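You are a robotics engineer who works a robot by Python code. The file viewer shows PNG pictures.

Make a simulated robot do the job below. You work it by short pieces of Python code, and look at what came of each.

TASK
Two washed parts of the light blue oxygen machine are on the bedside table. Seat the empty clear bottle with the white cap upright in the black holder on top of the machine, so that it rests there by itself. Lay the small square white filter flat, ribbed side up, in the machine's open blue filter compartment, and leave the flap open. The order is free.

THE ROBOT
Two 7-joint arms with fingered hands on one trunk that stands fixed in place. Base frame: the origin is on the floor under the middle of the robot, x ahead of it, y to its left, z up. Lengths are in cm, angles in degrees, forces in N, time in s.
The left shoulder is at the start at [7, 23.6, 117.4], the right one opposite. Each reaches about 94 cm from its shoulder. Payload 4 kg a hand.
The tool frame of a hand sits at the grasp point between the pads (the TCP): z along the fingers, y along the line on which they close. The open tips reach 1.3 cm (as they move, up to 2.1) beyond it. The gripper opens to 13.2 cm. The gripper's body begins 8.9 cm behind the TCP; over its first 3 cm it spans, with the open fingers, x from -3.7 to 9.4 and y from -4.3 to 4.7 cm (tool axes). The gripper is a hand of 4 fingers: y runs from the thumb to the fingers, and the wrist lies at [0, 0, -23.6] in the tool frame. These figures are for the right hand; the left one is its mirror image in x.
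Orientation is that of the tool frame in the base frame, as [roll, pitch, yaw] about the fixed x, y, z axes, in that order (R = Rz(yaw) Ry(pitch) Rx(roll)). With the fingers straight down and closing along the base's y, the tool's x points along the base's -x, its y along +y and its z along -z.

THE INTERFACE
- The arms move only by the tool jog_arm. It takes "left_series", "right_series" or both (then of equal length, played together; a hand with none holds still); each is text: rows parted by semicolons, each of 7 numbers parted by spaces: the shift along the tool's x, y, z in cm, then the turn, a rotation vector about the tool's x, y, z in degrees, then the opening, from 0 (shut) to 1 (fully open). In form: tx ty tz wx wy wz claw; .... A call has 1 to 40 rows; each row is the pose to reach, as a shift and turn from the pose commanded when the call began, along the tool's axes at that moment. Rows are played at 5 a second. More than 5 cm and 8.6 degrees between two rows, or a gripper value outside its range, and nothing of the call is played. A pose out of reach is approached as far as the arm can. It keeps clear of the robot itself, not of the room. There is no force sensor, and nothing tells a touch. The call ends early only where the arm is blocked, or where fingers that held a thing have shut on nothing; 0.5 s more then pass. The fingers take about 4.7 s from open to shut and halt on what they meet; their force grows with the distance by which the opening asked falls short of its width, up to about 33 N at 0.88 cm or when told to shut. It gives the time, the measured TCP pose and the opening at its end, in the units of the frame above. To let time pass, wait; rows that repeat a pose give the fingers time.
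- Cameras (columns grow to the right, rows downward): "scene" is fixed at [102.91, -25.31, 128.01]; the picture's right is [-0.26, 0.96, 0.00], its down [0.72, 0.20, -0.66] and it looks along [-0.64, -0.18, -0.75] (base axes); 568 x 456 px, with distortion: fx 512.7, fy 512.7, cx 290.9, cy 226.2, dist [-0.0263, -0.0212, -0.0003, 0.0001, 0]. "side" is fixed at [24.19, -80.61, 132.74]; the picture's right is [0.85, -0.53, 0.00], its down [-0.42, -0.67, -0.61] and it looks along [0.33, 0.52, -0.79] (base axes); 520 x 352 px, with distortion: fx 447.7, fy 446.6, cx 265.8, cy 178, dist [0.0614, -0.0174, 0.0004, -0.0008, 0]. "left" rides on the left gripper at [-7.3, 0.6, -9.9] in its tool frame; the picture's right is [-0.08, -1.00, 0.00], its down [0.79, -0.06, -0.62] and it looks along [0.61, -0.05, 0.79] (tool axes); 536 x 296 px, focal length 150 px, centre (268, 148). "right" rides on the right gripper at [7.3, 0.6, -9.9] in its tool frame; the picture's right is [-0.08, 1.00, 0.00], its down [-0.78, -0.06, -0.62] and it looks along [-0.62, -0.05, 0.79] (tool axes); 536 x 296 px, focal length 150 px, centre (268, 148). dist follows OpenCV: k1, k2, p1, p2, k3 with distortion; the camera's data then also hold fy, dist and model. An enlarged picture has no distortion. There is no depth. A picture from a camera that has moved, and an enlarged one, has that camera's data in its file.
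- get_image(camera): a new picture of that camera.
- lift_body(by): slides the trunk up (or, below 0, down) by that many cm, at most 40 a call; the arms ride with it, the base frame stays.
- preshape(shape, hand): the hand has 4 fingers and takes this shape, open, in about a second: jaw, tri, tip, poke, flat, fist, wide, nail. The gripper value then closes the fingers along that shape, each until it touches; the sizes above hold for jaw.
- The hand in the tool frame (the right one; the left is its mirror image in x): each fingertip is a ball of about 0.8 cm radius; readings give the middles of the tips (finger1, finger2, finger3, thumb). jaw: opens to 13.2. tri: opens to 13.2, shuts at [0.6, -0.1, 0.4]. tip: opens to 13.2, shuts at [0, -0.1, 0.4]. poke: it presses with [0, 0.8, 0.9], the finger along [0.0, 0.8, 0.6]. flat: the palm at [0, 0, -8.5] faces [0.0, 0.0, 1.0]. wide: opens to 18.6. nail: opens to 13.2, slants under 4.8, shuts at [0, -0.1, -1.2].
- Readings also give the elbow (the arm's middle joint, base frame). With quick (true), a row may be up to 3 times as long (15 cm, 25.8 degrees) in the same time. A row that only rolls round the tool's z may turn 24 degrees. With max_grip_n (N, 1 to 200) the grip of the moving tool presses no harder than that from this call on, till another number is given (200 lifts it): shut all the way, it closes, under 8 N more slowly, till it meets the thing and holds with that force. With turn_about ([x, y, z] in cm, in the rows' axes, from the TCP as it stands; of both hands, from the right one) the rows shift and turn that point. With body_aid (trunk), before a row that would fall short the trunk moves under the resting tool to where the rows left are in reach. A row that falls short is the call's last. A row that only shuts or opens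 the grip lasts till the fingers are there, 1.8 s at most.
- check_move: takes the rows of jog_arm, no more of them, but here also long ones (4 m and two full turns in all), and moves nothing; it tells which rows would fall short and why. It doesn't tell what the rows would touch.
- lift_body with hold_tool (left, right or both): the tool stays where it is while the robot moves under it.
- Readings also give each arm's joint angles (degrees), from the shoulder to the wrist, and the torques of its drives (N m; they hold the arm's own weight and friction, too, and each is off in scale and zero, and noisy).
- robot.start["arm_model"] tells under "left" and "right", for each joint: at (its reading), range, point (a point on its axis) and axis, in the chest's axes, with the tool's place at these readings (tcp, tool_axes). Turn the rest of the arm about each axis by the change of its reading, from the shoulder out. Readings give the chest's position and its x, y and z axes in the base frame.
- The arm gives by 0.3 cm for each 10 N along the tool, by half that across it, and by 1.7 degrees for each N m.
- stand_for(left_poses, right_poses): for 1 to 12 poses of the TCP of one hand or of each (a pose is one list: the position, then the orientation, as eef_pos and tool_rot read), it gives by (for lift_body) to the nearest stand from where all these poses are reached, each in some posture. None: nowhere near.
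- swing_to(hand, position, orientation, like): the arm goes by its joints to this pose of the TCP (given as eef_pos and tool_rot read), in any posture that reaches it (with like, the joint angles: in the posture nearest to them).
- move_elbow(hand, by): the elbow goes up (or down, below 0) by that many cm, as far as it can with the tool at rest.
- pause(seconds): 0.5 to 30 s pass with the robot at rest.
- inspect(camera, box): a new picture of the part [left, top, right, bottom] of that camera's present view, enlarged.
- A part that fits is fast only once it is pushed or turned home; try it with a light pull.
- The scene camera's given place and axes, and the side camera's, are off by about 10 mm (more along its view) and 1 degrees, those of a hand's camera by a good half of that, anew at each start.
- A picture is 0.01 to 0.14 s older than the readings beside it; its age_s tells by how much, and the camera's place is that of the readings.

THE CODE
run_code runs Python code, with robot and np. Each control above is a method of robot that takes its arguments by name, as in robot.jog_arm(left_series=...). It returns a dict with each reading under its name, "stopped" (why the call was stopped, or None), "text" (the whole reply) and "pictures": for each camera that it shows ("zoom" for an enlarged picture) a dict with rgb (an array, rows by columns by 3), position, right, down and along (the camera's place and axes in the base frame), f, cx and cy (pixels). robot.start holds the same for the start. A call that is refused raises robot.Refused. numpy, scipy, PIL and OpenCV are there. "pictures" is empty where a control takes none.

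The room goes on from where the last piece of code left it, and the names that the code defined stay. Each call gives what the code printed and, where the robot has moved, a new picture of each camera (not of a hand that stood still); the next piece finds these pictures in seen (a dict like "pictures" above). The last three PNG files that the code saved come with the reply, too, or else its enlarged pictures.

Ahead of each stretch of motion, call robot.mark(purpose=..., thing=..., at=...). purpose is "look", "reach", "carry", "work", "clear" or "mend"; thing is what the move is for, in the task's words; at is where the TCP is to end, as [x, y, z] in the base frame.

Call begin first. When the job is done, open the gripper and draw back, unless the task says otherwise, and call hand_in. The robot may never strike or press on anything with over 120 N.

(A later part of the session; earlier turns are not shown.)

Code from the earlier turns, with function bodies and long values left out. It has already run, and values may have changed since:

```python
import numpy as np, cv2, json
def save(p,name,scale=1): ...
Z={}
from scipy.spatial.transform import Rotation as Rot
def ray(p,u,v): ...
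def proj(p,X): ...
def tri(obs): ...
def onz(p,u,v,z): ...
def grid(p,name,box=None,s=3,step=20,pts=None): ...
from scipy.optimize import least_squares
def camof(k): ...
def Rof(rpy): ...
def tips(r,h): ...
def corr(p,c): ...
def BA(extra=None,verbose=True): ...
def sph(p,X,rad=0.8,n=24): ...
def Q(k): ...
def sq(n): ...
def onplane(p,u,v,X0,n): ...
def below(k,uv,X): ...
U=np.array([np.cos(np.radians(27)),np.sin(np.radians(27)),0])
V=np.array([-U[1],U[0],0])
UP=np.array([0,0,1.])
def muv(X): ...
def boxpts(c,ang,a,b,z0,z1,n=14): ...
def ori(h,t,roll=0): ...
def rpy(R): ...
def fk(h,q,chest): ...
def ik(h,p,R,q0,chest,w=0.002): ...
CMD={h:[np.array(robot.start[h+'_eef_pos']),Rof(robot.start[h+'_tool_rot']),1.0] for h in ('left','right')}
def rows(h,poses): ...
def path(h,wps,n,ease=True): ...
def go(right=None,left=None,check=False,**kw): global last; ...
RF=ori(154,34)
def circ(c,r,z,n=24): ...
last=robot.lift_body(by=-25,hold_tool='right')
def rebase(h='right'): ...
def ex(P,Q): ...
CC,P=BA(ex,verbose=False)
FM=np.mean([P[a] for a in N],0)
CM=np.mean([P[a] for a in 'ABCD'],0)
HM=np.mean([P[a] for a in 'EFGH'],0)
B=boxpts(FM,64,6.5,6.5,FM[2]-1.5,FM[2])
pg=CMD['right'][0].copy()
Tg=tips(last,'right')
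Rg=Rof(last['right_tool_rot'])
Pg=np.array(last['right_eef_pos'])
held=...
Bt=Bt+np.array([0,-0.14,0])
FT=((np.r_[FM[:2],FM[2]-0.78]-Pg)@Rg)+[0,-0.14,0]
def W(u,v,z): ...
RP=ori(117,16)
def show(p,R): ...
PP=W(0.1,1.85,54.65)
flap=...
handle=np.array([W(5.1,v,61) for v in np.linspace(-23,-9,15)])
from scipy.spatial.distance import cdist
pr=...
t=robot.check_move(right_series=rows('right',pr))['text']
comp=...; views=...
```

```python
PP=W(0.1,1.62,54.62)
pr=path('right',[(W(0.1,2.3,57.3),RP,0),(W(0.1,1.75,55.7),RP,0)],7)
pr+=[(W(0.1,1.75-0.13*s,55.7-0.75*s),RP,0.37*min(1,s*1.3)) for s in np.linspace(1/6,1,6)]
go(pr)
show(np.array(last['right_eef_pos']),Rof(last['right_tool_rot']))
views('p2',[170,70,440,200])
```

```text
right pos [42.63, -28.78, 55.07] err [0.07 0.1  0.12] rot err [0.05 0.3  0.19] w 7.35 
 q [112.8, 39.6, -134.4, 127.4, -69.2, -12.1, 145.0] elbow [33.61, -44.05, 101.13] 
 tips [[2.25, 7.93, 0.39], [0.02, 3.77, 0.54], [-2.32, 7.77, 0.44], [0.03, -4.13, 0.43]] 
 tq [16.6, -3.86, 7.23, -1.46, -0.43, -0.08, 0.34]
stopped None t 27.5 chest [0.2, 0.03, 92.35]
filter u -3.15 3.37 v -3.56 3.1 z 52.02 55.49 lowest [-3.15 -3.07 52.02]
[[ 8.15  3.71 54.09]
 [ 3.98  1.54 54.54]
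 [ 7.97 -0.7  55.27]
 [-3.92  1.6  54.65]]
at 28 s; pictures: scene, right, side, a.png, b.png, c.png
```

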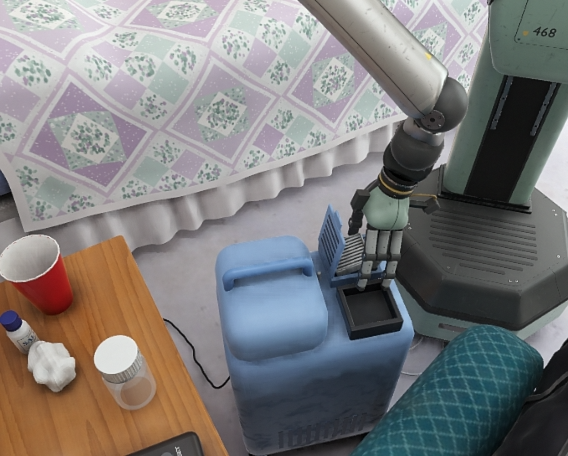

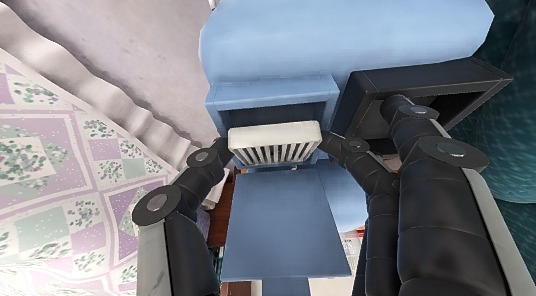

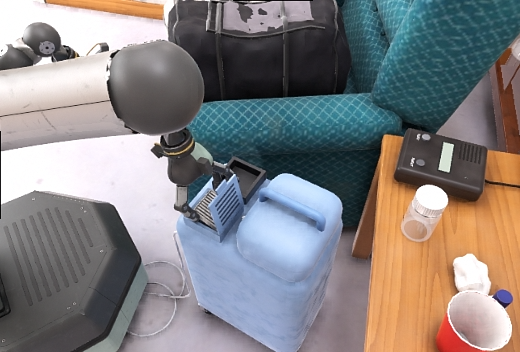

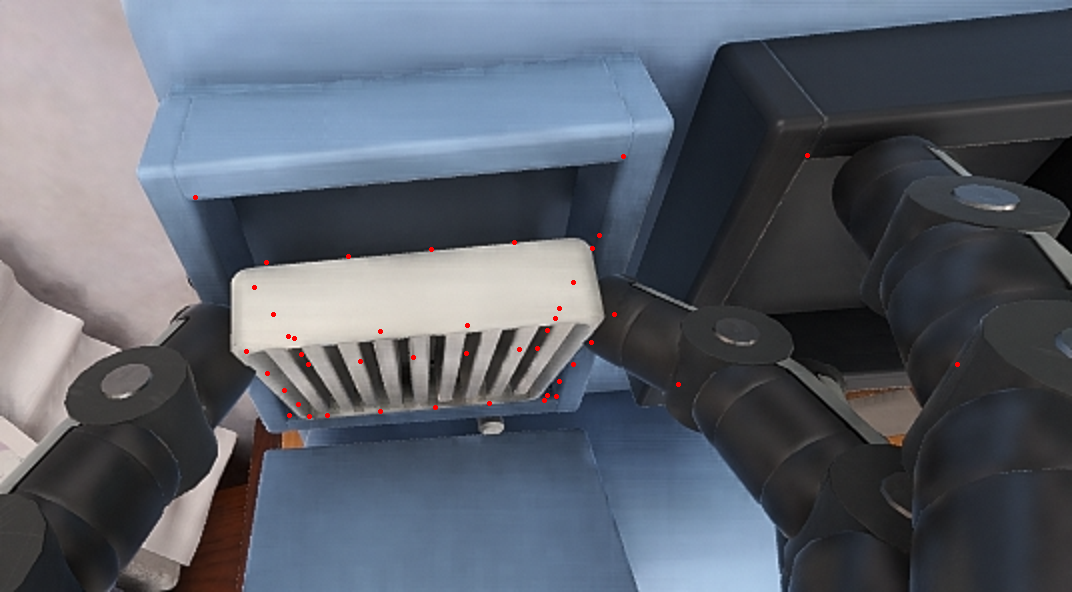

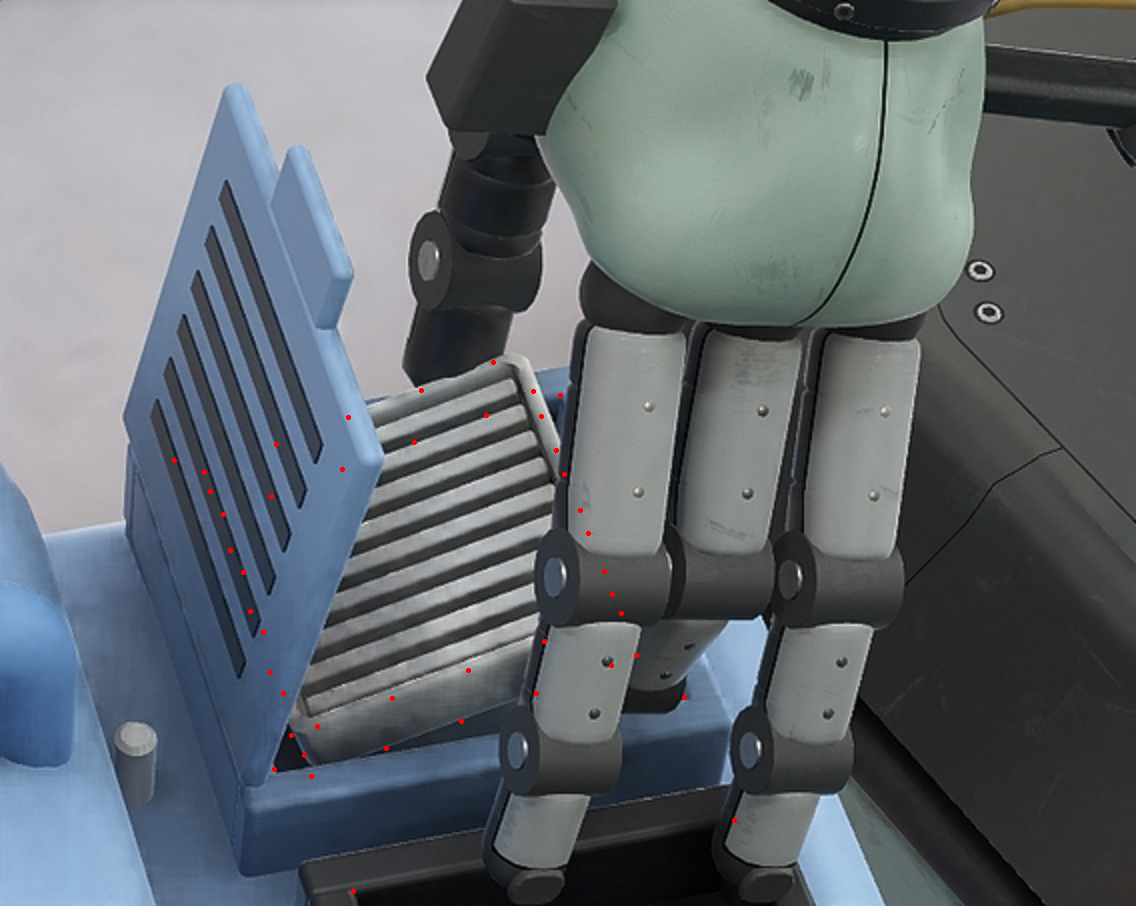

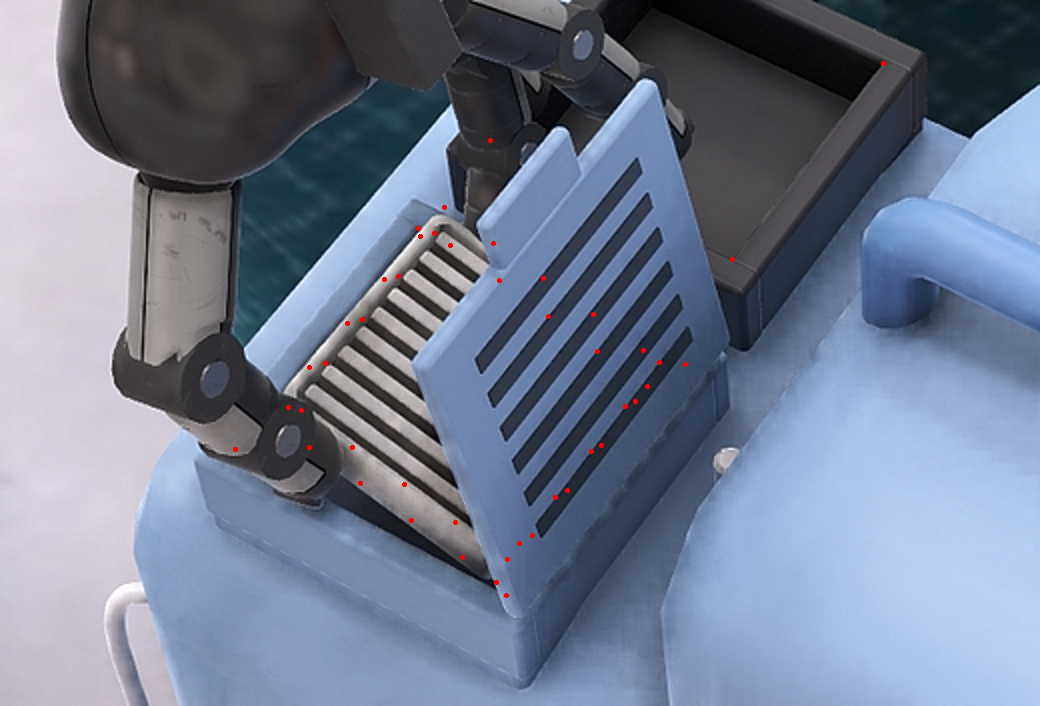

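```python
pc,Rc,gc=CMD['right']
f1=np.array([2.3,7.8,0.42]);piv=pc+Rc@f1+UP*0.05
R2=ori(117,14,-2.2);p2=piv-R2@f1
show(p2+[0.07,0.1,0.08],R2)
go(path('right',[(p2,R2,gc)],3))
show(np.array(last['right_eef_pos']),Rof(last['right_tool_rot']))
robot.mark(purpose='clear',thing='small square white filter',at=[float(a) for a in p2])
go([(p2,R2,0.62)])
Z['r_p3']=robot.inspect(camera='right',box=[170,70,440,200])['pictures']['zoom']
Z['sc_p3']=robot.inspect(camera='scene',box=[305,195,425,291])['pictures']['zoom']
Z['si_p3']=robot.inspect(camera='side',box=[170,165,270,245])['pictures']['zoom']
```

```text
filter u -3.17 3.52 v -3.64 3.04 z 51.4 55.28 lowest [-2.98 -3.13 51.4 ]
[[ 8.14  3.73 54.09]
 [ 3.99  1.49 54.33]
 [ 7.98 -0.72 55.14]
 [-3.91  1.46 54.14]]
right pos [42.62, -28.8, 54.89] err [0.02 0.18 0.25] rot err [ 0.08  0.2  -0.09] w 7.32 
 q [110.3, 44.7, -131.1, 128.1, -70.0, -14.7, 141.4] elbow [32.54, -45.98, 99.84] 
 tips [[2.25, 7.93, 0.39], [0.02, 3.77, 0.54], [-2.32, 7.77, 0.44], [0.03, -4.13, 0.43]] 
 tq [15.76, -4.39, 7.05, -2.4, -0.15, -0.38, 0.41]
stopped None t 28.7 chest [0.16, 0.06, 92.41]
filter u -3.18 3.51 v -3.55 3.14 z 51.56 55.45 lowest [-2.98 -3.03 51.56]
[[ 8.13  3.84 54.26]
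 [ 3.98  1.59 54.5 ]
 [ 7.98 -0.61 55.29]
 [-3.92  1.55 54.32]]
right pos [42.7, -28.77, 54.96] err [0.1  0.21 0.32] rot err [ 0.08  0.1  -0.09] w 8.19 
 q [110.4, 44.6, -131.0, 128.0, -70.0, -14.6, 141.4] elbow [32.43, -46.36, 99.49] 
 tips [[2.25, 7.93, 0.39], [0.03, 4.08, 0.47], [-2.32, 7.77, 0.44], [0.05, -4.24, 0.42]] 
 tq [13.95, -4.42, 6.02, -1.23, -0.64, 0.41, 0.43]
stopped None t 29.8 chest [0.19, 0.06, 92.4]
at 30 s; pictures: scene, right, side, 079_zoom.png, 080_zoom.png, 081_zoom.png
```

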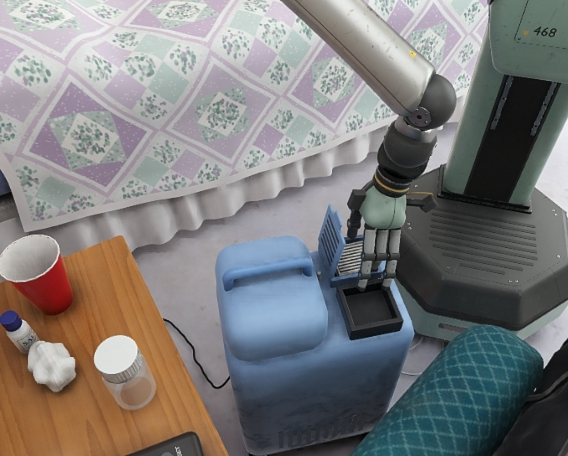

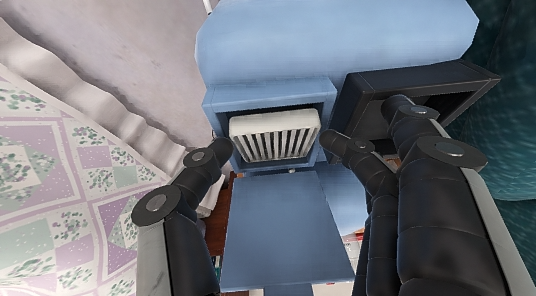

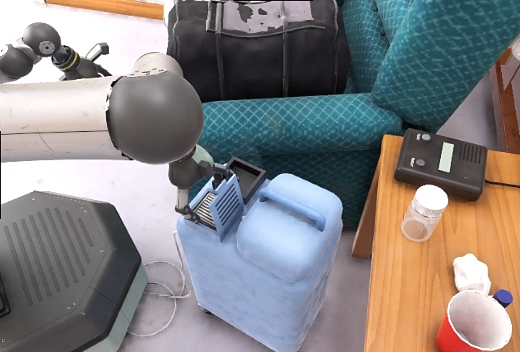

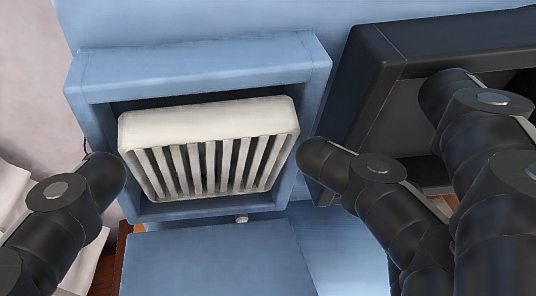

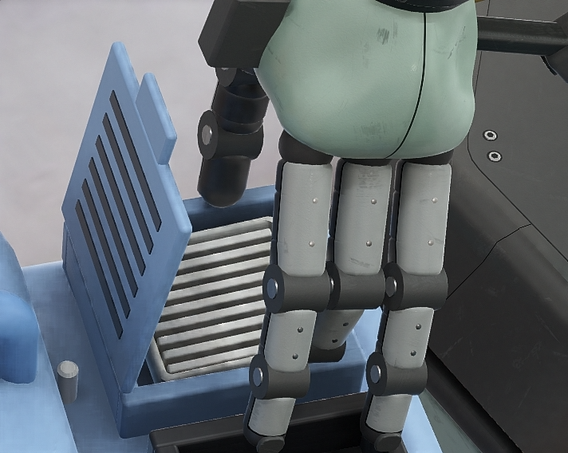

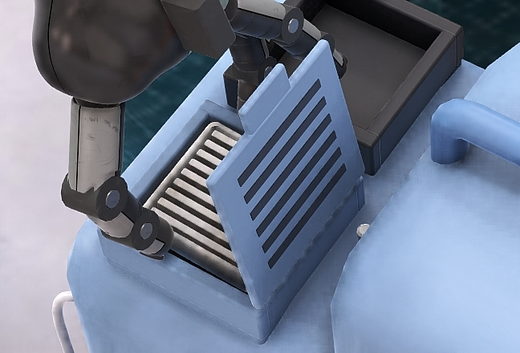

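```python
RB=ori(152,38)
BC=np.r_[P['cap'][:2],62.85]
PB=BC-RB@np.array([0,-0.1,0.48]);print(PB)
hovb=PB-RB[:,2]*8
pr=path('right',[(W(0.1,2.6,61),ori(117,16),0.66),(W(0.5,2.2,68),ori(119,20),0.74),(W(3,-5,72),ori(126,26),0.82),(W(10,-22,72),ori(142,34),0.93),(hovb,RB,1.0)],22)
for p,R,g in pr[:14]:
    F=p+np.r_[np.array(last['right_fingertips']),[[-3.7,0,-9.5],[-5.7,-.6,-10.6],[-1.2,-5.5,-4]]]@R.T
    print(muv(p),cdist(F,flap).min(1).round(1))
t=robot.check_move(right_series=rows('right',pr+[(PB,RB,0.7)]))['text'];print(t)
if 'short' not in t:
    robot.mark(purpose='reach',thing='empty clear bottle with the white cap',at=[float(a) for a in PB])
    go(pr)
    last=robot.preshape(shape='jaw',hand='right');print(last['right_fingertips'],last['right_width']);CMD['right'][2]=1.0
    def botpts(c,z0=53.0): return np.r_[circ(c,2.82,z0+11.56),circ(c,3.05,z0+.25)]
    Z['r_b2']=robot.inspect(camera='right',box=[180,40,360,170])['pictures']['zoom']
    grid(Z['r_b2'],'a.png',None,2,20,proj(Q('r_b2'),botpts(BC)))
    Z['sc_b2']=robot.inspect(camera='scene',box=[70,295,190,415])['pictures']['zoom']
    grid(Z['sc_b2'],'b.png',None,2,20,proj(Q('sc_b2'),botpts(BC)))
    Z['sc_m2']=robot.inspect(camera='scene',box=[290,195,440,345])['pictures']['zoom']
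    grid(Z['sc_m2'],'c.png',None,2,20,proj(Q('sc_m2'),comp))
```

```text
[ 76.28 -56.3   63.23]
[ 0.07  1.79 55.65] [8.8 5.9 4.8 5.9 3.6 3.3 5.1]
[ 0.07  2.12 57.01] [8.9 6.  4.9 6.  4.6 4.8 5.2]
[ 0.08  2.43 58.71] [8.9 6.  4.9 6.  6.1 6.5 5.4]
[ 0.1   2.6  60.74] [8.7 5.8 4.8 5.9 7.9 8.6 5.9]
[ 0.14  2.56 63.23] [ 8.4  5.5  4.7  5.4 10.1 11.   7.1]
[ 0.3   2.41 66.05] [ 8.6  5.9  5.8  5.7 12.7 13.9  8.6]
[ 0.56  2.1  68.34] [ 9.3  6.7  7.5  6.2 14.9 16.2 10.1]
[ 1.27  0.14 70.28] [ 9.4  7.3  9.1  6.2 16.4 17.9 10.8]
[ 2.36 -3.18 71.73] [ 9.6  8.4 11.   7.  17.5 19.4 11.6]
[ 3.48 -6.27 72.  ] [ 9.9  9.5 12.6  8.4 18.  20.1 12.3]
[ 4.68 -9.29 72.  ] [11.  11.  14.4 10.5 18.7 20.9 13.6]
[  5.97 -12.39  72.  ] [12.6 13.2 16.5 13.1 19.9 22.1 15.5]
[  7.27 -15.49  72.  ] [14.7 15.7 18.9 16.1 21.4 23.7 17.8]
[  8.54 -18.49  72.  ] [17.  18.3 21.3 19.1 23.2 25.5 20.4]
every row is in reach
right fingertips at the last pose, as now bent (base frame): [[78.7, -48.5, 61.4], [78.5, -52.8, 62.8], [81.8, -50.3, 64.3], [74.6, -60.2, 62.9]]
right pos [71.99, -54.05, 69.52] err [ 0.06 -0.06 -0.01] rot err [ 0.2  0.3 -0. ] w 13.06 
 q [112.9, 55.7, -123.1, 76.2, -53.9, -12.6, 47.0] elbow [27.85, -50.78, 99.25] 
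 tips [[2.27, 10.29, -1.2], [0.0, 7.38, 0.46], [-2.39, 10.25, -1.12], [-0.07, -7.52, 0.29]] 
 tq [19.81, -7.12, 9.77, -3.59, 0.72, -0.44, 0.41]
stopped None t 34.6 chest [0.26, -0.13, 92.2]
[[2.34, 7.57, 0.47], [0.0, 7.38, 0.46], [-2.35, 7.49, 0.54], [-0.07, -7.52, 0.29]] 13.14
at 36 s; pictures: scene, right, side, a.png, b.png, c.png
```

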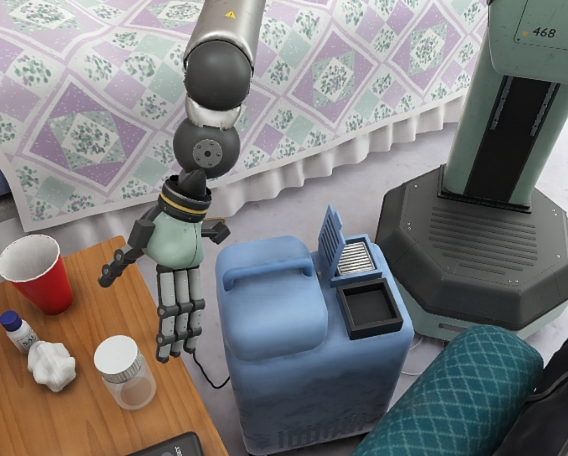

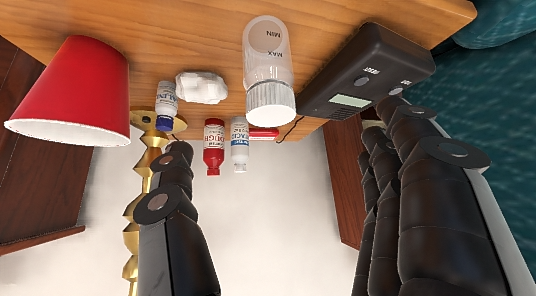

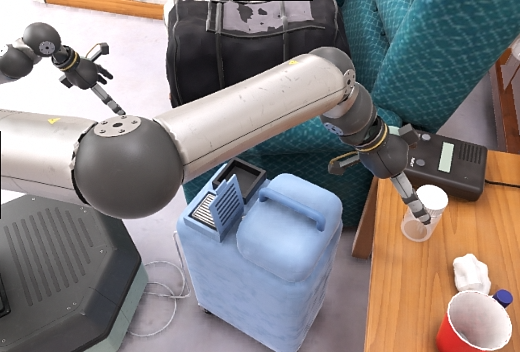

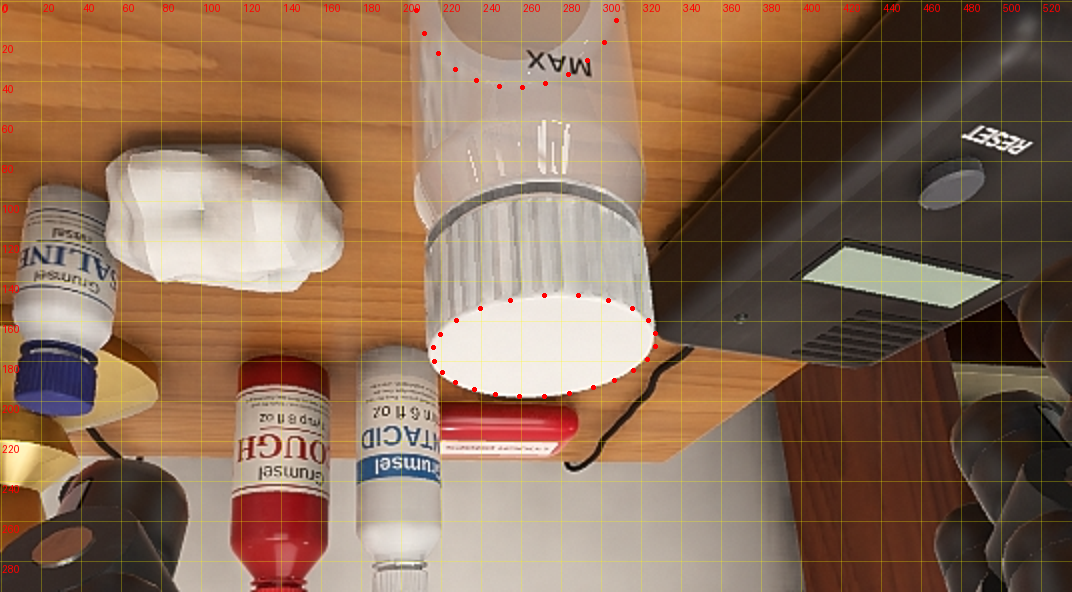

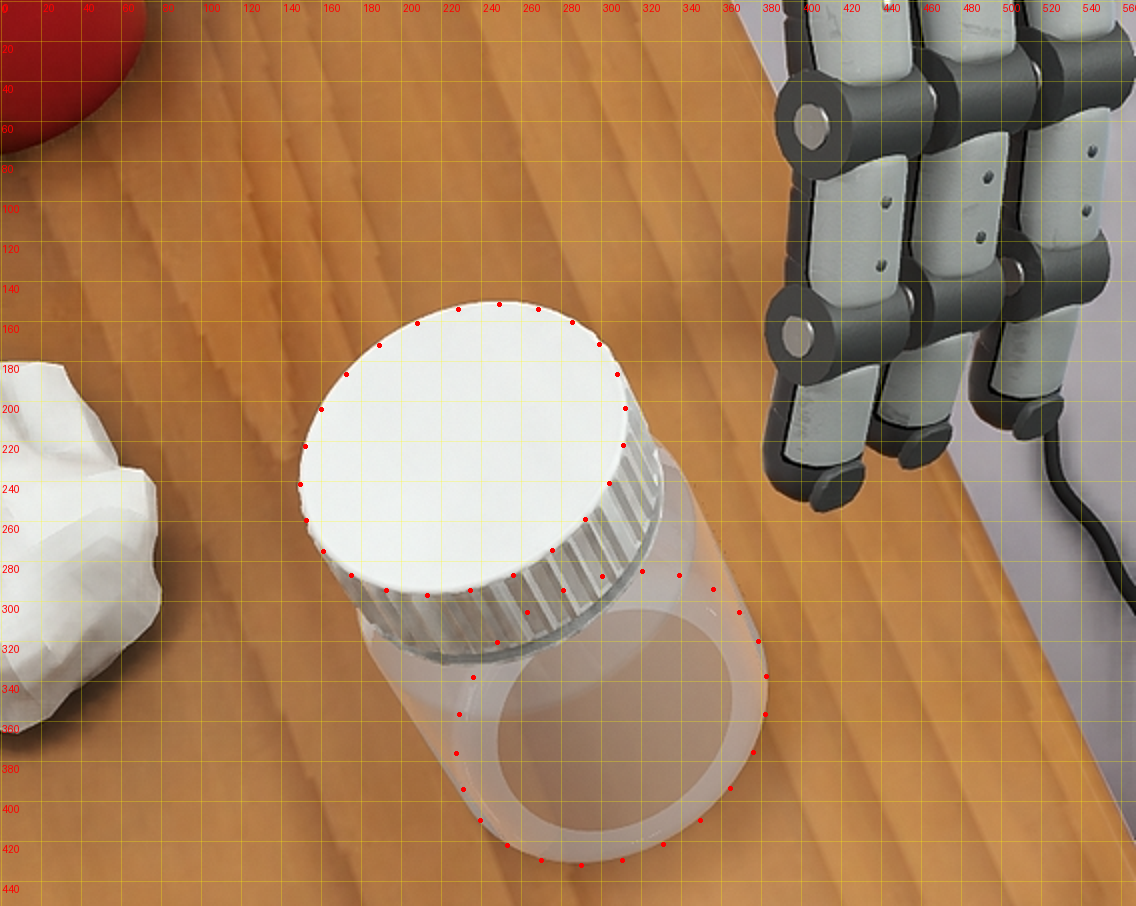

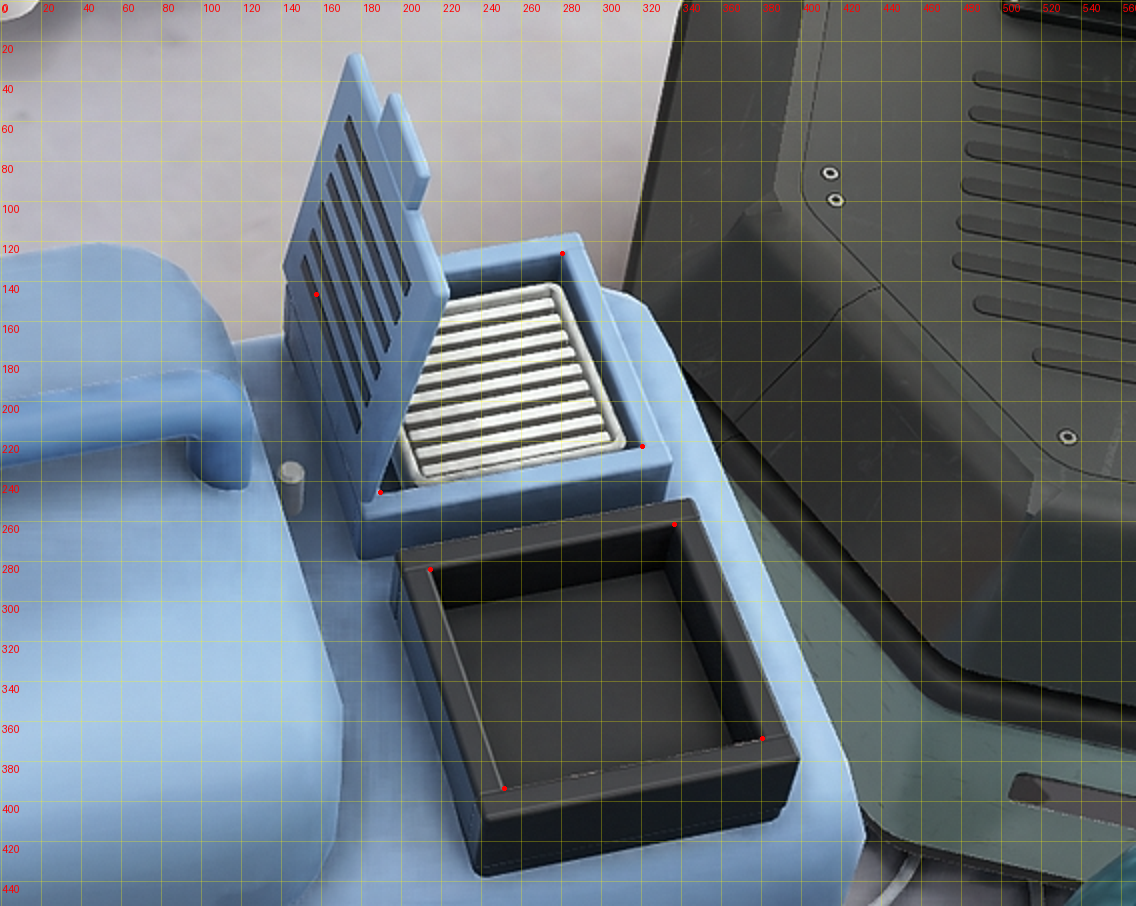

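```python
RH=ori(126,38)
offB=RB.T@(np.r_[BC[:2],53.0]-PB)
def atbot(X,R): return np.array(X)-R@offB
hu,hv,_=muv(HM)
pr=path('right',[(PB,RB,0.72)],8)
carry=[(PB+UP*6,RB,0),(atbot(W(16,-28,63),ori(146,38)),ori(146,38),0),(atbot(W(12,-6,63),ori(130,38)),ori(130,38),0),(atbot(W(hu,hv,59),RH),RH,0),(atbot(W(hu,hv,51.1),RH),RH,0)]
t=robot.check_move(right_series=rows('right',pr+carry))['text'];print(t)
if 'short' not in t:
    go(pr)
    Z['r_b3']=robot.inspect(camera='right',box=[170,60,370,200])['pictures']['zoom']
    grid(Z['r_b3'],'a.png',None,2,0,proj(Q('r_b3'),botpts(BC)))
    Z['sc_b3']=robot.inspect(camera='scene',box=[70,295,190,415])['pictures']['zoom']
    grid(Z['sc_b3'],'b.png',None,2,0,proj(Q('sc_b3'),botpts(BC)))
    print(tips(last,'right'))
```

```text
every row is in reach
right fingertips at the last pose, as now bent (base frame): [[57.6, -19.4, 59.5], [58.6, -20.9, 60.9], [59.7, -22.3, 62.3], [46.5, -29.6, 61.1]]
right pos [76.42, -56.22, 63.14] err [ 0.14  0.08 -0.09] rot err [0.26 0.1  0.08] w 9.73 
 q [101.2, 48.2, -122.8, 59.2, -44.1, -7.0, 42.8] elbow [31.96, -47.65, 95.59] 
 tips [[2.31, 5.64, 0.48], [0.02, 5.55, 0.5], [-2.32, 5.62, 0.47], [0.0, -5.83, 0.48]] 
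 tq [22.73, -4.28, 8.18, -4.24, 0.72, -0.4, 0.45]
stopped None t 37.6 chest [0.28, -0.12, 92.2]
[[ 77.74 -50.53  61.33]
 [ 79.3  -51.47  62.72]
 [ 80.95 -52.27  64.18]
 [ 73.92 -61.5   62.78]]
at 38 s; pictures: scene, right, side, a.png, b.png
```

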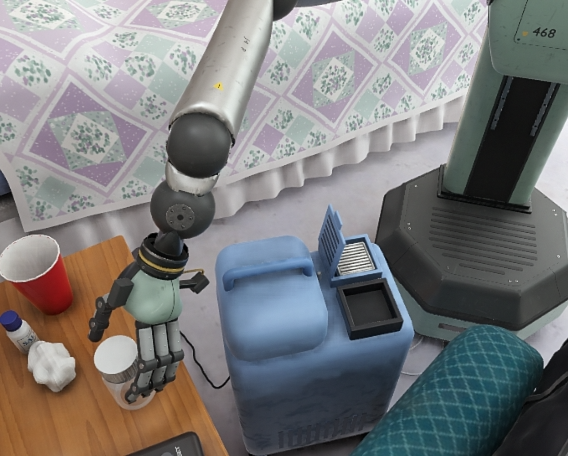

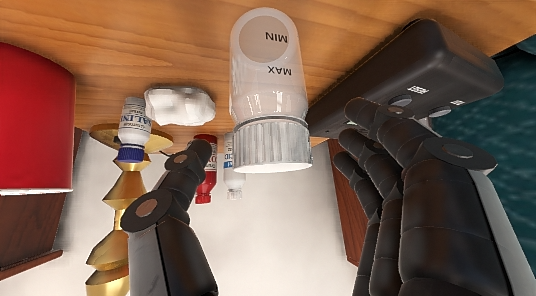

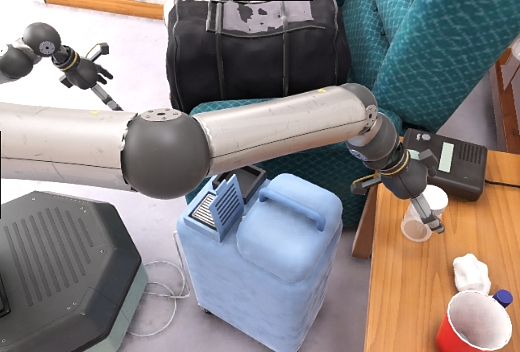

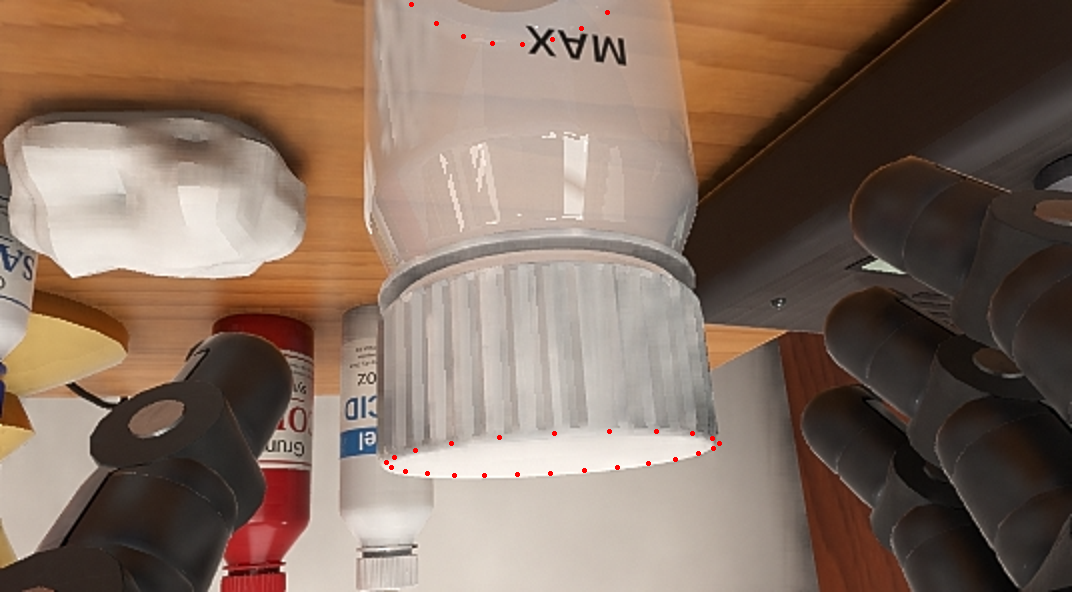

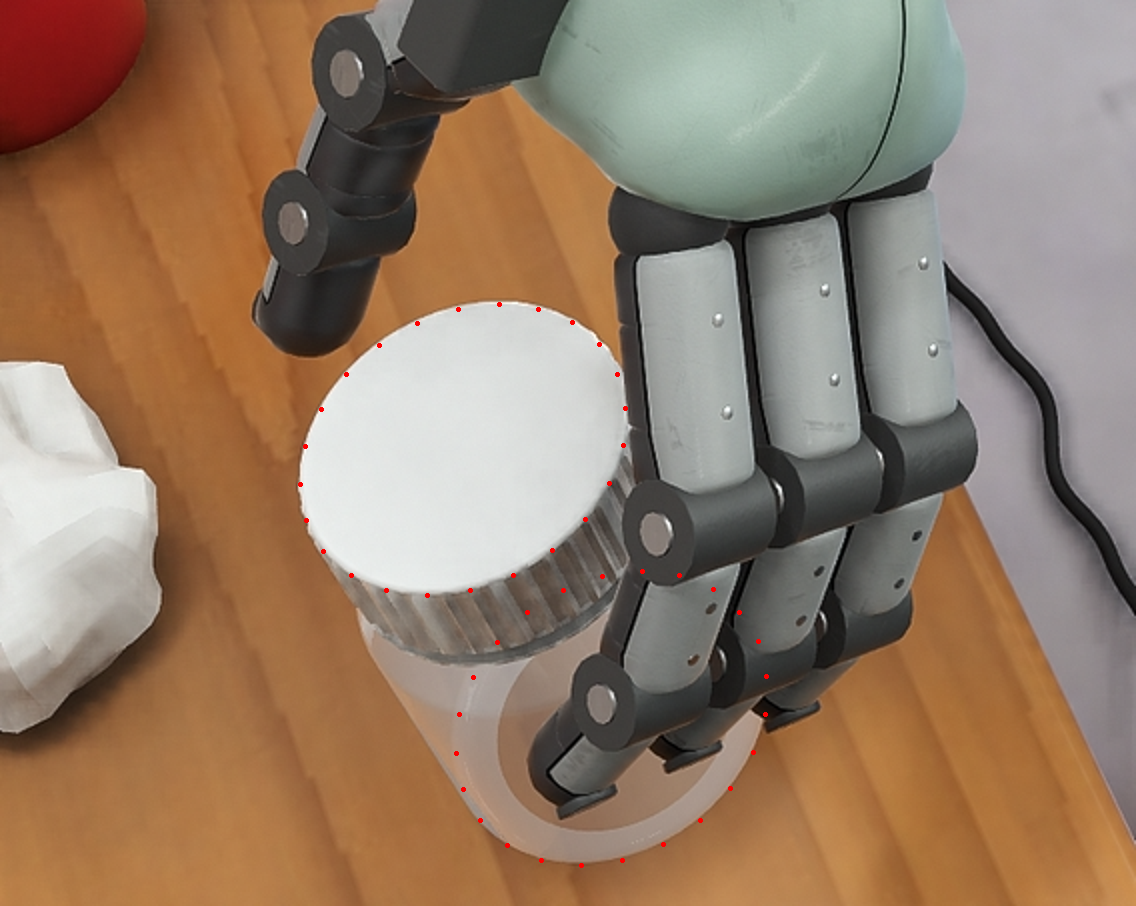

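```python
pg=PB-RB[:,1]*0.12
go([(pg,RB,0.6),(pg,RB,0.0)],max_grip_n=15)
Pg2=np.array(last['right_eef_pos']);Rg2=Rof(last['right_tool_rot'])
Bb=(botpts(BC)-Pg2)@Rg2
def heldb(): return np.array(last['right_eef_pos'])+Bb@Rof(last['right_tool_rot']).T
if 4.3<last['right_width']<6.2:
    robot.mark(purpose='carry',thing='empty clear bottle with the white cap',at=[float(a) for a in atbot(W(hu,hv,51.1),RH)])
    go([(pg+UP*z,RB,0.0) for z in (0.4,1.2,2.3,3.3,4.0)])
Z['r_b4']=robot.inspect(camera='right',box=[170,0,370,190])['pictures']['zoom']
grid(Z['r_b4'],'a.png',[130,0,410,296],3,0,proj(Q('r_b4'),heldb()))
Z['sc_b4']=robot.inspect(camera='scene',box=[60,285,180,405])['pictures']['zoom']
grid(Z['sc_b4'],'b.png',None,2,20,proj(Q('sc_b4'),heldb()))
Z['si_b4']=robot.inspect(camera='side',box=[380,160,480,250])['pictures']['zoom']
grid(Z['si_b4'],'c.png',None,2,20,proj(Q('si_b4'),heldb()))
```

```text
right pos [76.37, -56.37, 63.24] err [0.15 0.04 0.01] rot err [0.26 0.1  0.08] w 4.69 
 q [101.2, 48.4, -122.7, 59.1, -44.1, -6.9, 42.6] elbow [31.85, -47.84, 95.47] 
 tips [[2.26, 2.32, 0.53], [0.01, 2.92, 0.51], [-2.28, 2.22, 0.58], [-0.06, -3.97, 0.41]] 
 tq [22.15, -5.05, 8.33, -4.82, 0.74, -0.34, 0.41]
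stopped None t 41.1 chest [0.28, -0.13, 92.2]
right pos [76.31, -56.48, 67.12] err [ 0.09 -0.07 -0.11] rot err [0.26 0.1  0.08] w 4.67 
 q [105.2, 49.0, -121.5, 60.1, -48.6, -6.6, 41.5] elbow [31.26, -47.91, 97.46] 
 tips [[2.26, 2.32, 0.53], [0.01, 2.92, 0.51], [-2.28, 2.22, 0.58], [-0.06, -3.97, 0.41]] 
 tq [21.65, -5.72, 8.89, -4.89, 0.75, -0.32, 0.38]
stopped None t 42.4 chest [0.27, -0.13, 92.19]
at 42 s; pictures: scene, right, side, a.png, b.png, c.png
```

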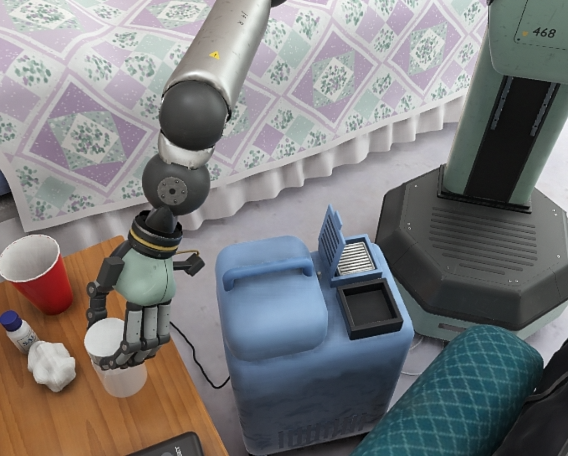

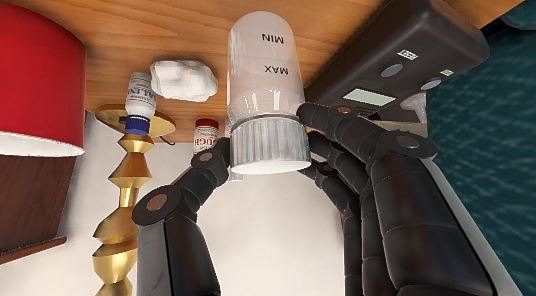

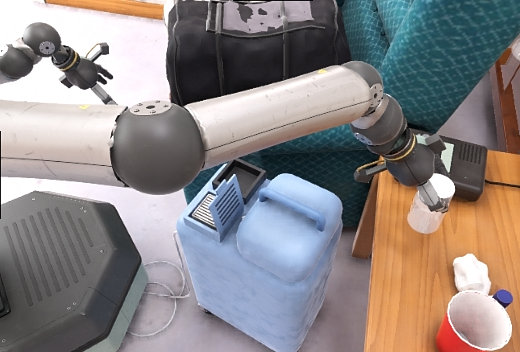

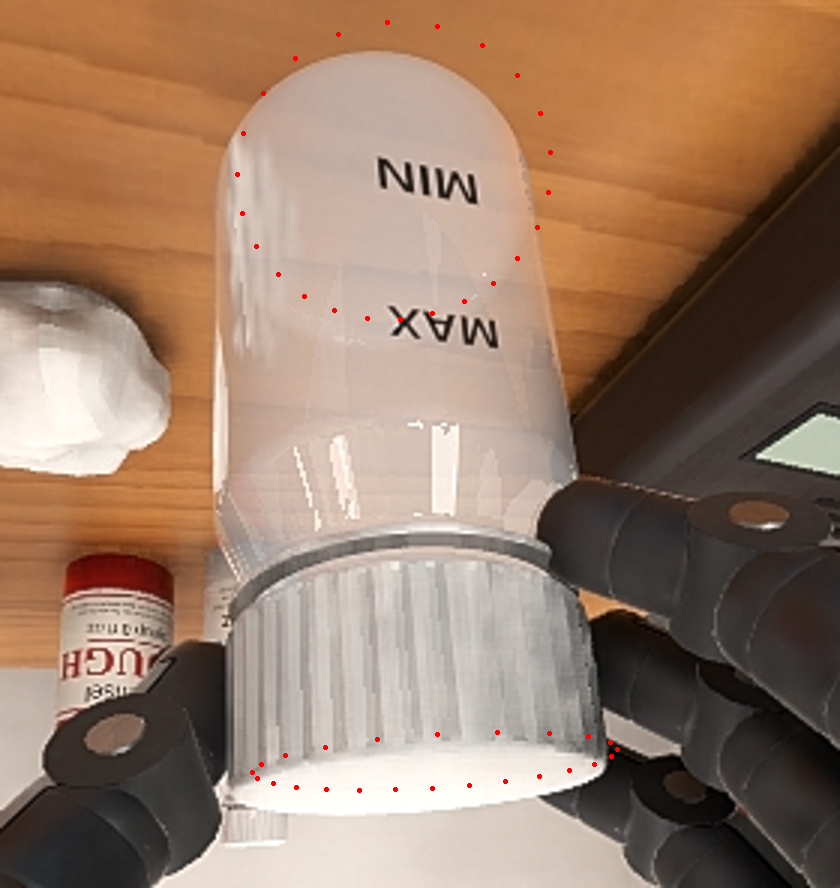

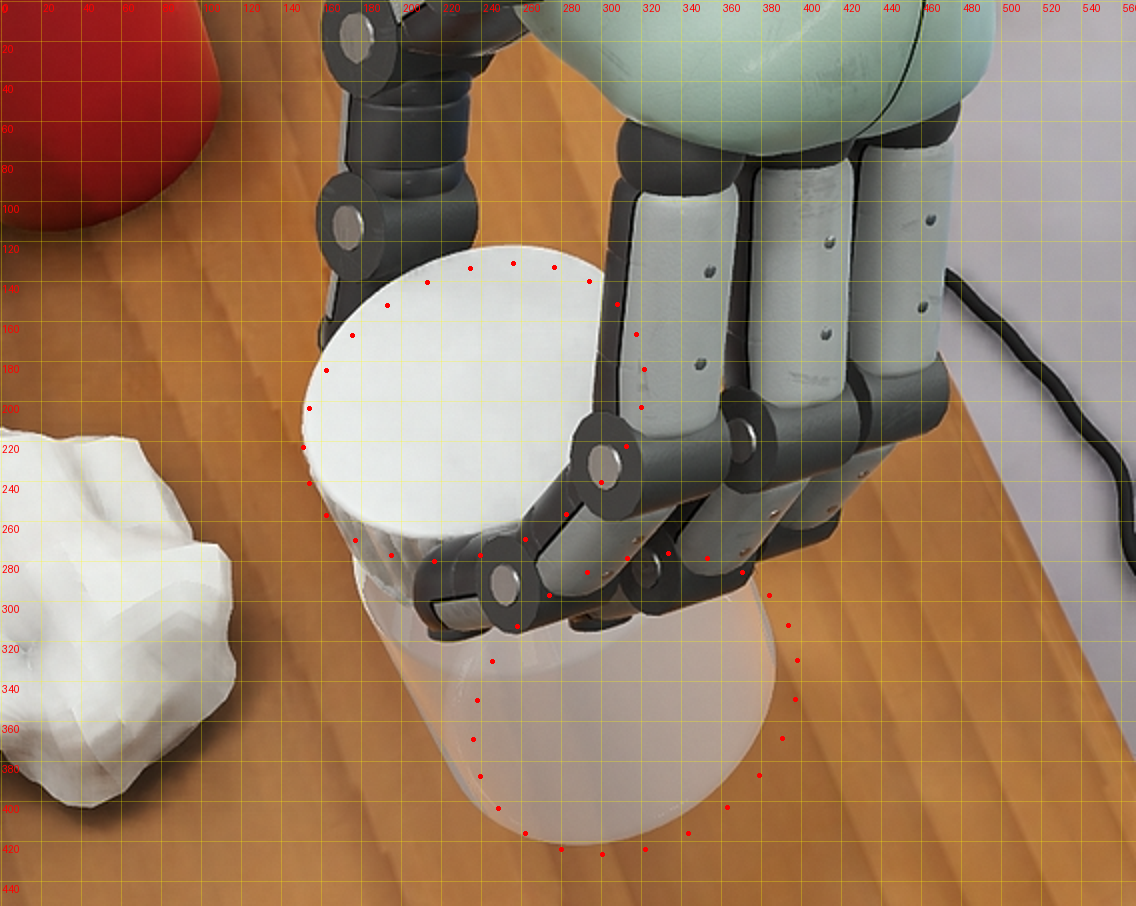

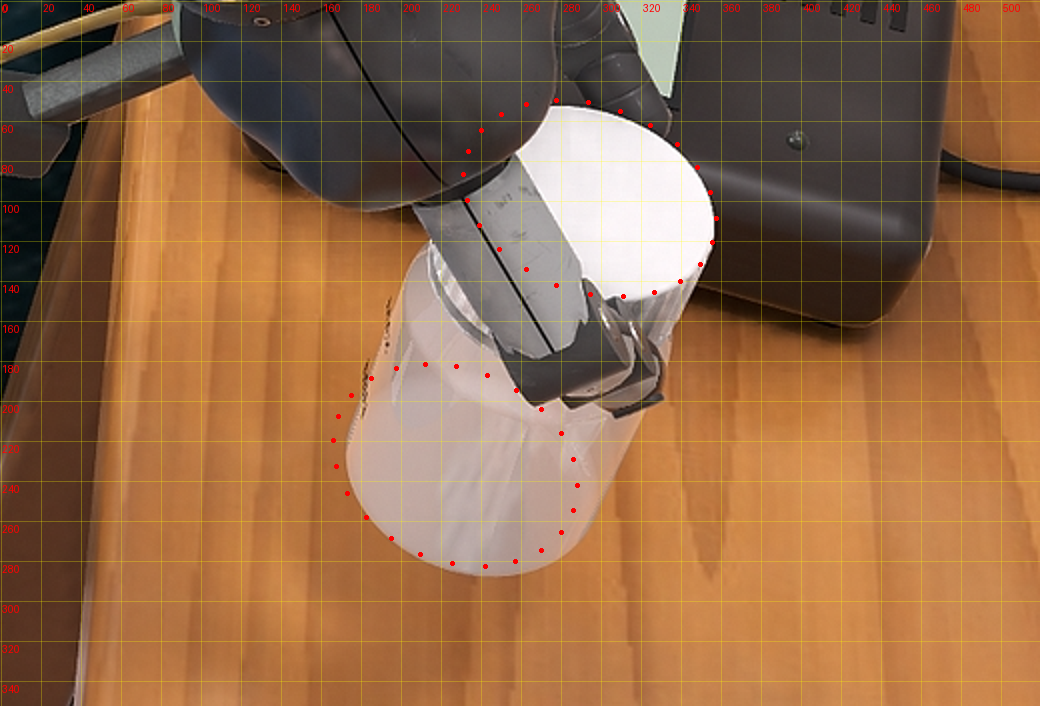

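```python
def fitbot(top,bot,x0):
    def f(x):
        b=x[:3];a=np.r_[x[3:5],1];a/=np.linalg.norm(a);e1=np.cross([0,1,0],a);e1/=np.linalg.norm(e1);e2=np.cross(a,e1)
        t=np.linspace(0,2*np.pi,361);res=[]
        for obs,r,h in ((top,2.82,11.56),(bot,3.05,.25)):
            C=b+a*h+r*(np.outer(np.cos(t),e1)+np.outer(np.sin(t),e2))
            for k,pts in obs.items():
                q=Q(k);uv=proj(q,C);s=((b+a*h-q['position'])@q['along'])/q['f']
                for p in pts:
                    A=uv[:-1];D=uv[1:]-A;tt=np.clip(((p-A)*D).sum(1)/(D*D).sum(1),0,1)
                    res.append(np.linalg.norm(A+D*tt[:,None]-p,axis=1).min()*s)
        return np.array(res)
    s=least_squares(f,np.r_[x0,0,0],loss='soft_l1',f_scale=0.05,x_scale=[1,1,1,.1,.1]);a=np.r_[s.x[3:5],1];a/=np.linalg.norm(a)
    print('base',s.x[:3],'tilt',np.degrees(s.x[3:5]),'res',np.abs(s.fun).max().round(3));return s.x[:3],a
b,a=fitbot({'sc_b4':[(256,122.5),(151,210),(220,268),(180,155),(170,250),(300,136)],'si_b4':[(280,53),(356.5,113),(310,149),(335,70)],'r_b4':[(207,264),(332,253),(263,270.5),(273,247.5)]},
 {'sc_b4':[(387,335),(290,421.5),(360,392),(245,408)],'si_b4':[(173,228),(245,287.5),(195,268),(285,273)],'r_b4':[(256,16.7),(217.5,31.5),(293,33.7)]},np.r_[BC[:2],57])
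Rn=Rof(last['right_tool_rot']);Pn=np.array(last['right_eef_pos'])
offB=Rn.T@(b-Pn);aT=Rn.T@a;print(offB,aT)
def upright(R):
    aw=R@aT;v=np.cross(aw,UP);return Rot.from_rotvec(v/np.linalg.norm(v)*np.arcsin(np.linalg.norm(v))).as_matrix()@R
RH=upright(ori(126,38));Ru=upright(Rn)
Bb=botpts([0,0],0)@Ru+offB
R1=upright(ori(147,38));R2=upright(ori(131,38))
pr=path('right',[(atbot(W(16.8,-33,61.3),R1),R1,0),(atbot(W(14.5,-19,63),upright(ori(139,38))),upright(ori(139,38)),0),(atbot(W(11.6,-4,62),R2),R2,0),(atbot(W(hu+.1,hv,58.5),RH),RH,0),(atbot(W(hu,hv,55.2),RH),RH,0)],22)
for p,R,g in pr[6:]:
    X=p+Bb@R.T;F=p+np.r_[np.array(last['right_fingertips']),[[0,-5.5,-2],[0,-6,-5]]]@R.T
    print(muv(p+R@offB),cdist(X,flap).min().round(1),cdist(F,flap).min().round(1),cdist(X,handle).min().round(1))
print(robot.check_move(right_series=rows('right',pr))['text'])
```

```text
base [ 76.48 -57.12  57.12] tilt [-1.69  1.98] res 0.115
[ 5.78 -0.46  8.17] [-0.58  0.01 -0.81]
[ 16.14 -28.32  62.24] 24.5 27.4 9.3
[ 15.71 -25.76  62.59] 22.1 25.2 8.1
[ 15.23 -23.03  62.85] 19.5 23.0 7.4
[ 14.72 -20.24  62.98] 16.8 20.8 7.0
[ 14.22 -17.45  62.99] 14.2 18.6 6.5
[ 13.7  -14.58  62.92] 11.6 16.6 6.0
[ 13.16 -11.74  62.79] 9.2 14.8 5.4
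[12.63 -9.04 62.6 ] 7.0 12.7 4.9
[12.14 -6.58 62.35] 5.3 11.0 4.7
[11.69 -4.42 62.07] 4.2 9.8 5.2
[11.25 -2.36 61.39] 3.7 8.7 6.1
[10.84 -0.54 60.04] 3.8 7.4 7.2
[10.63  0.26 58.64] 4.1 6.3 8.0
[10.58  0.29 57.38] 4.2 5.3 8.5
[10.54  0.29 56.17] 4.3 4.4 9.0
[10.52  0.27 55.2 ] 4.3 3.9 9.5
every row is in reach
right fingertips at the last pose, as now bent (base frame): [[53.7, -22.5, 63.5], [55.3, -23.6, 64.8], [55.8, -25.6, 66.2], [49.6, -27.6, 64.9]]
at 42 s; pictures: scene, side
```

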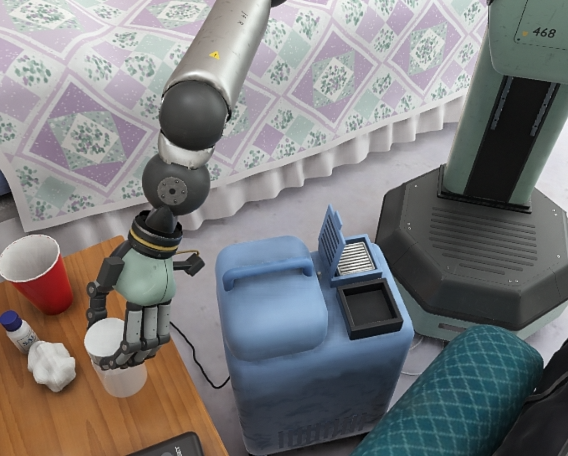

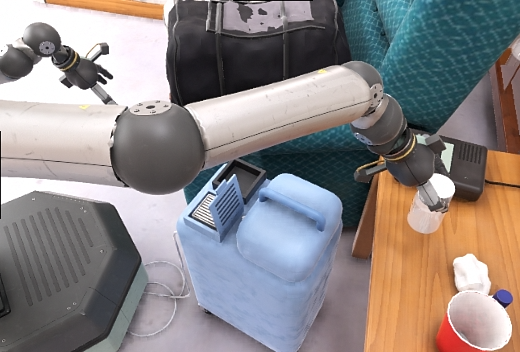

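```python
robot.mark(purpose='carry',thing='empty clear bottle with the white cap',at=[float(a) for a in atbot(W(hu,hv,51.1),RH)])
go(pr)
print(muv(np.array(last['right_eef_pos'])+Rof(last['right_tool_rot'])@offB),hu,hv)
def viewb(tag):
    for c,box,fn in (('right',[170,0,370,190],'a.png'),('scene',[310,225,440,345],'b.png'),('side',[185,110,295,200],'c.png')):
        k={'right':'r','scene':'sc','side':'si'}[c]+'_'+tag
        Z[k]=robot.inspect(camera=c,box=box)['pictures']['zoom']
        grid(Z[k],fn,None,2,0,proj(Q(k),np.r_[heldb(),comp]))
viewb('b5')
```

```text
right pos [52.76, -24.99, 65.33] err [0.06 0.15 0.11] rot err [ 0.12  0.07 -0.06] w 4.62 
 q [123.5, 16.6, -134.4, 118.9, -76.1, -6.4, 147.2] elbow [36.47, -31.37, 109.32] 
 tips [[2.26, 2.32, 0.53], [0.01, 2.92, 0.51], [-2.28, 2.22, 0.58], [-0.06, -3.97, 0.41]] 
 tq [19.24, -1.53, 6.62, -4.18, -1.27, -0.29, 0.36]
stopped None t 47.6 chest [0.31, -0.02, 92.27]
[10.62  0.38 55.31] 10.524502443544472 0.26907792825423044
at 48 s; pictures: scene, right, side, a.png, b.png, c.png
```

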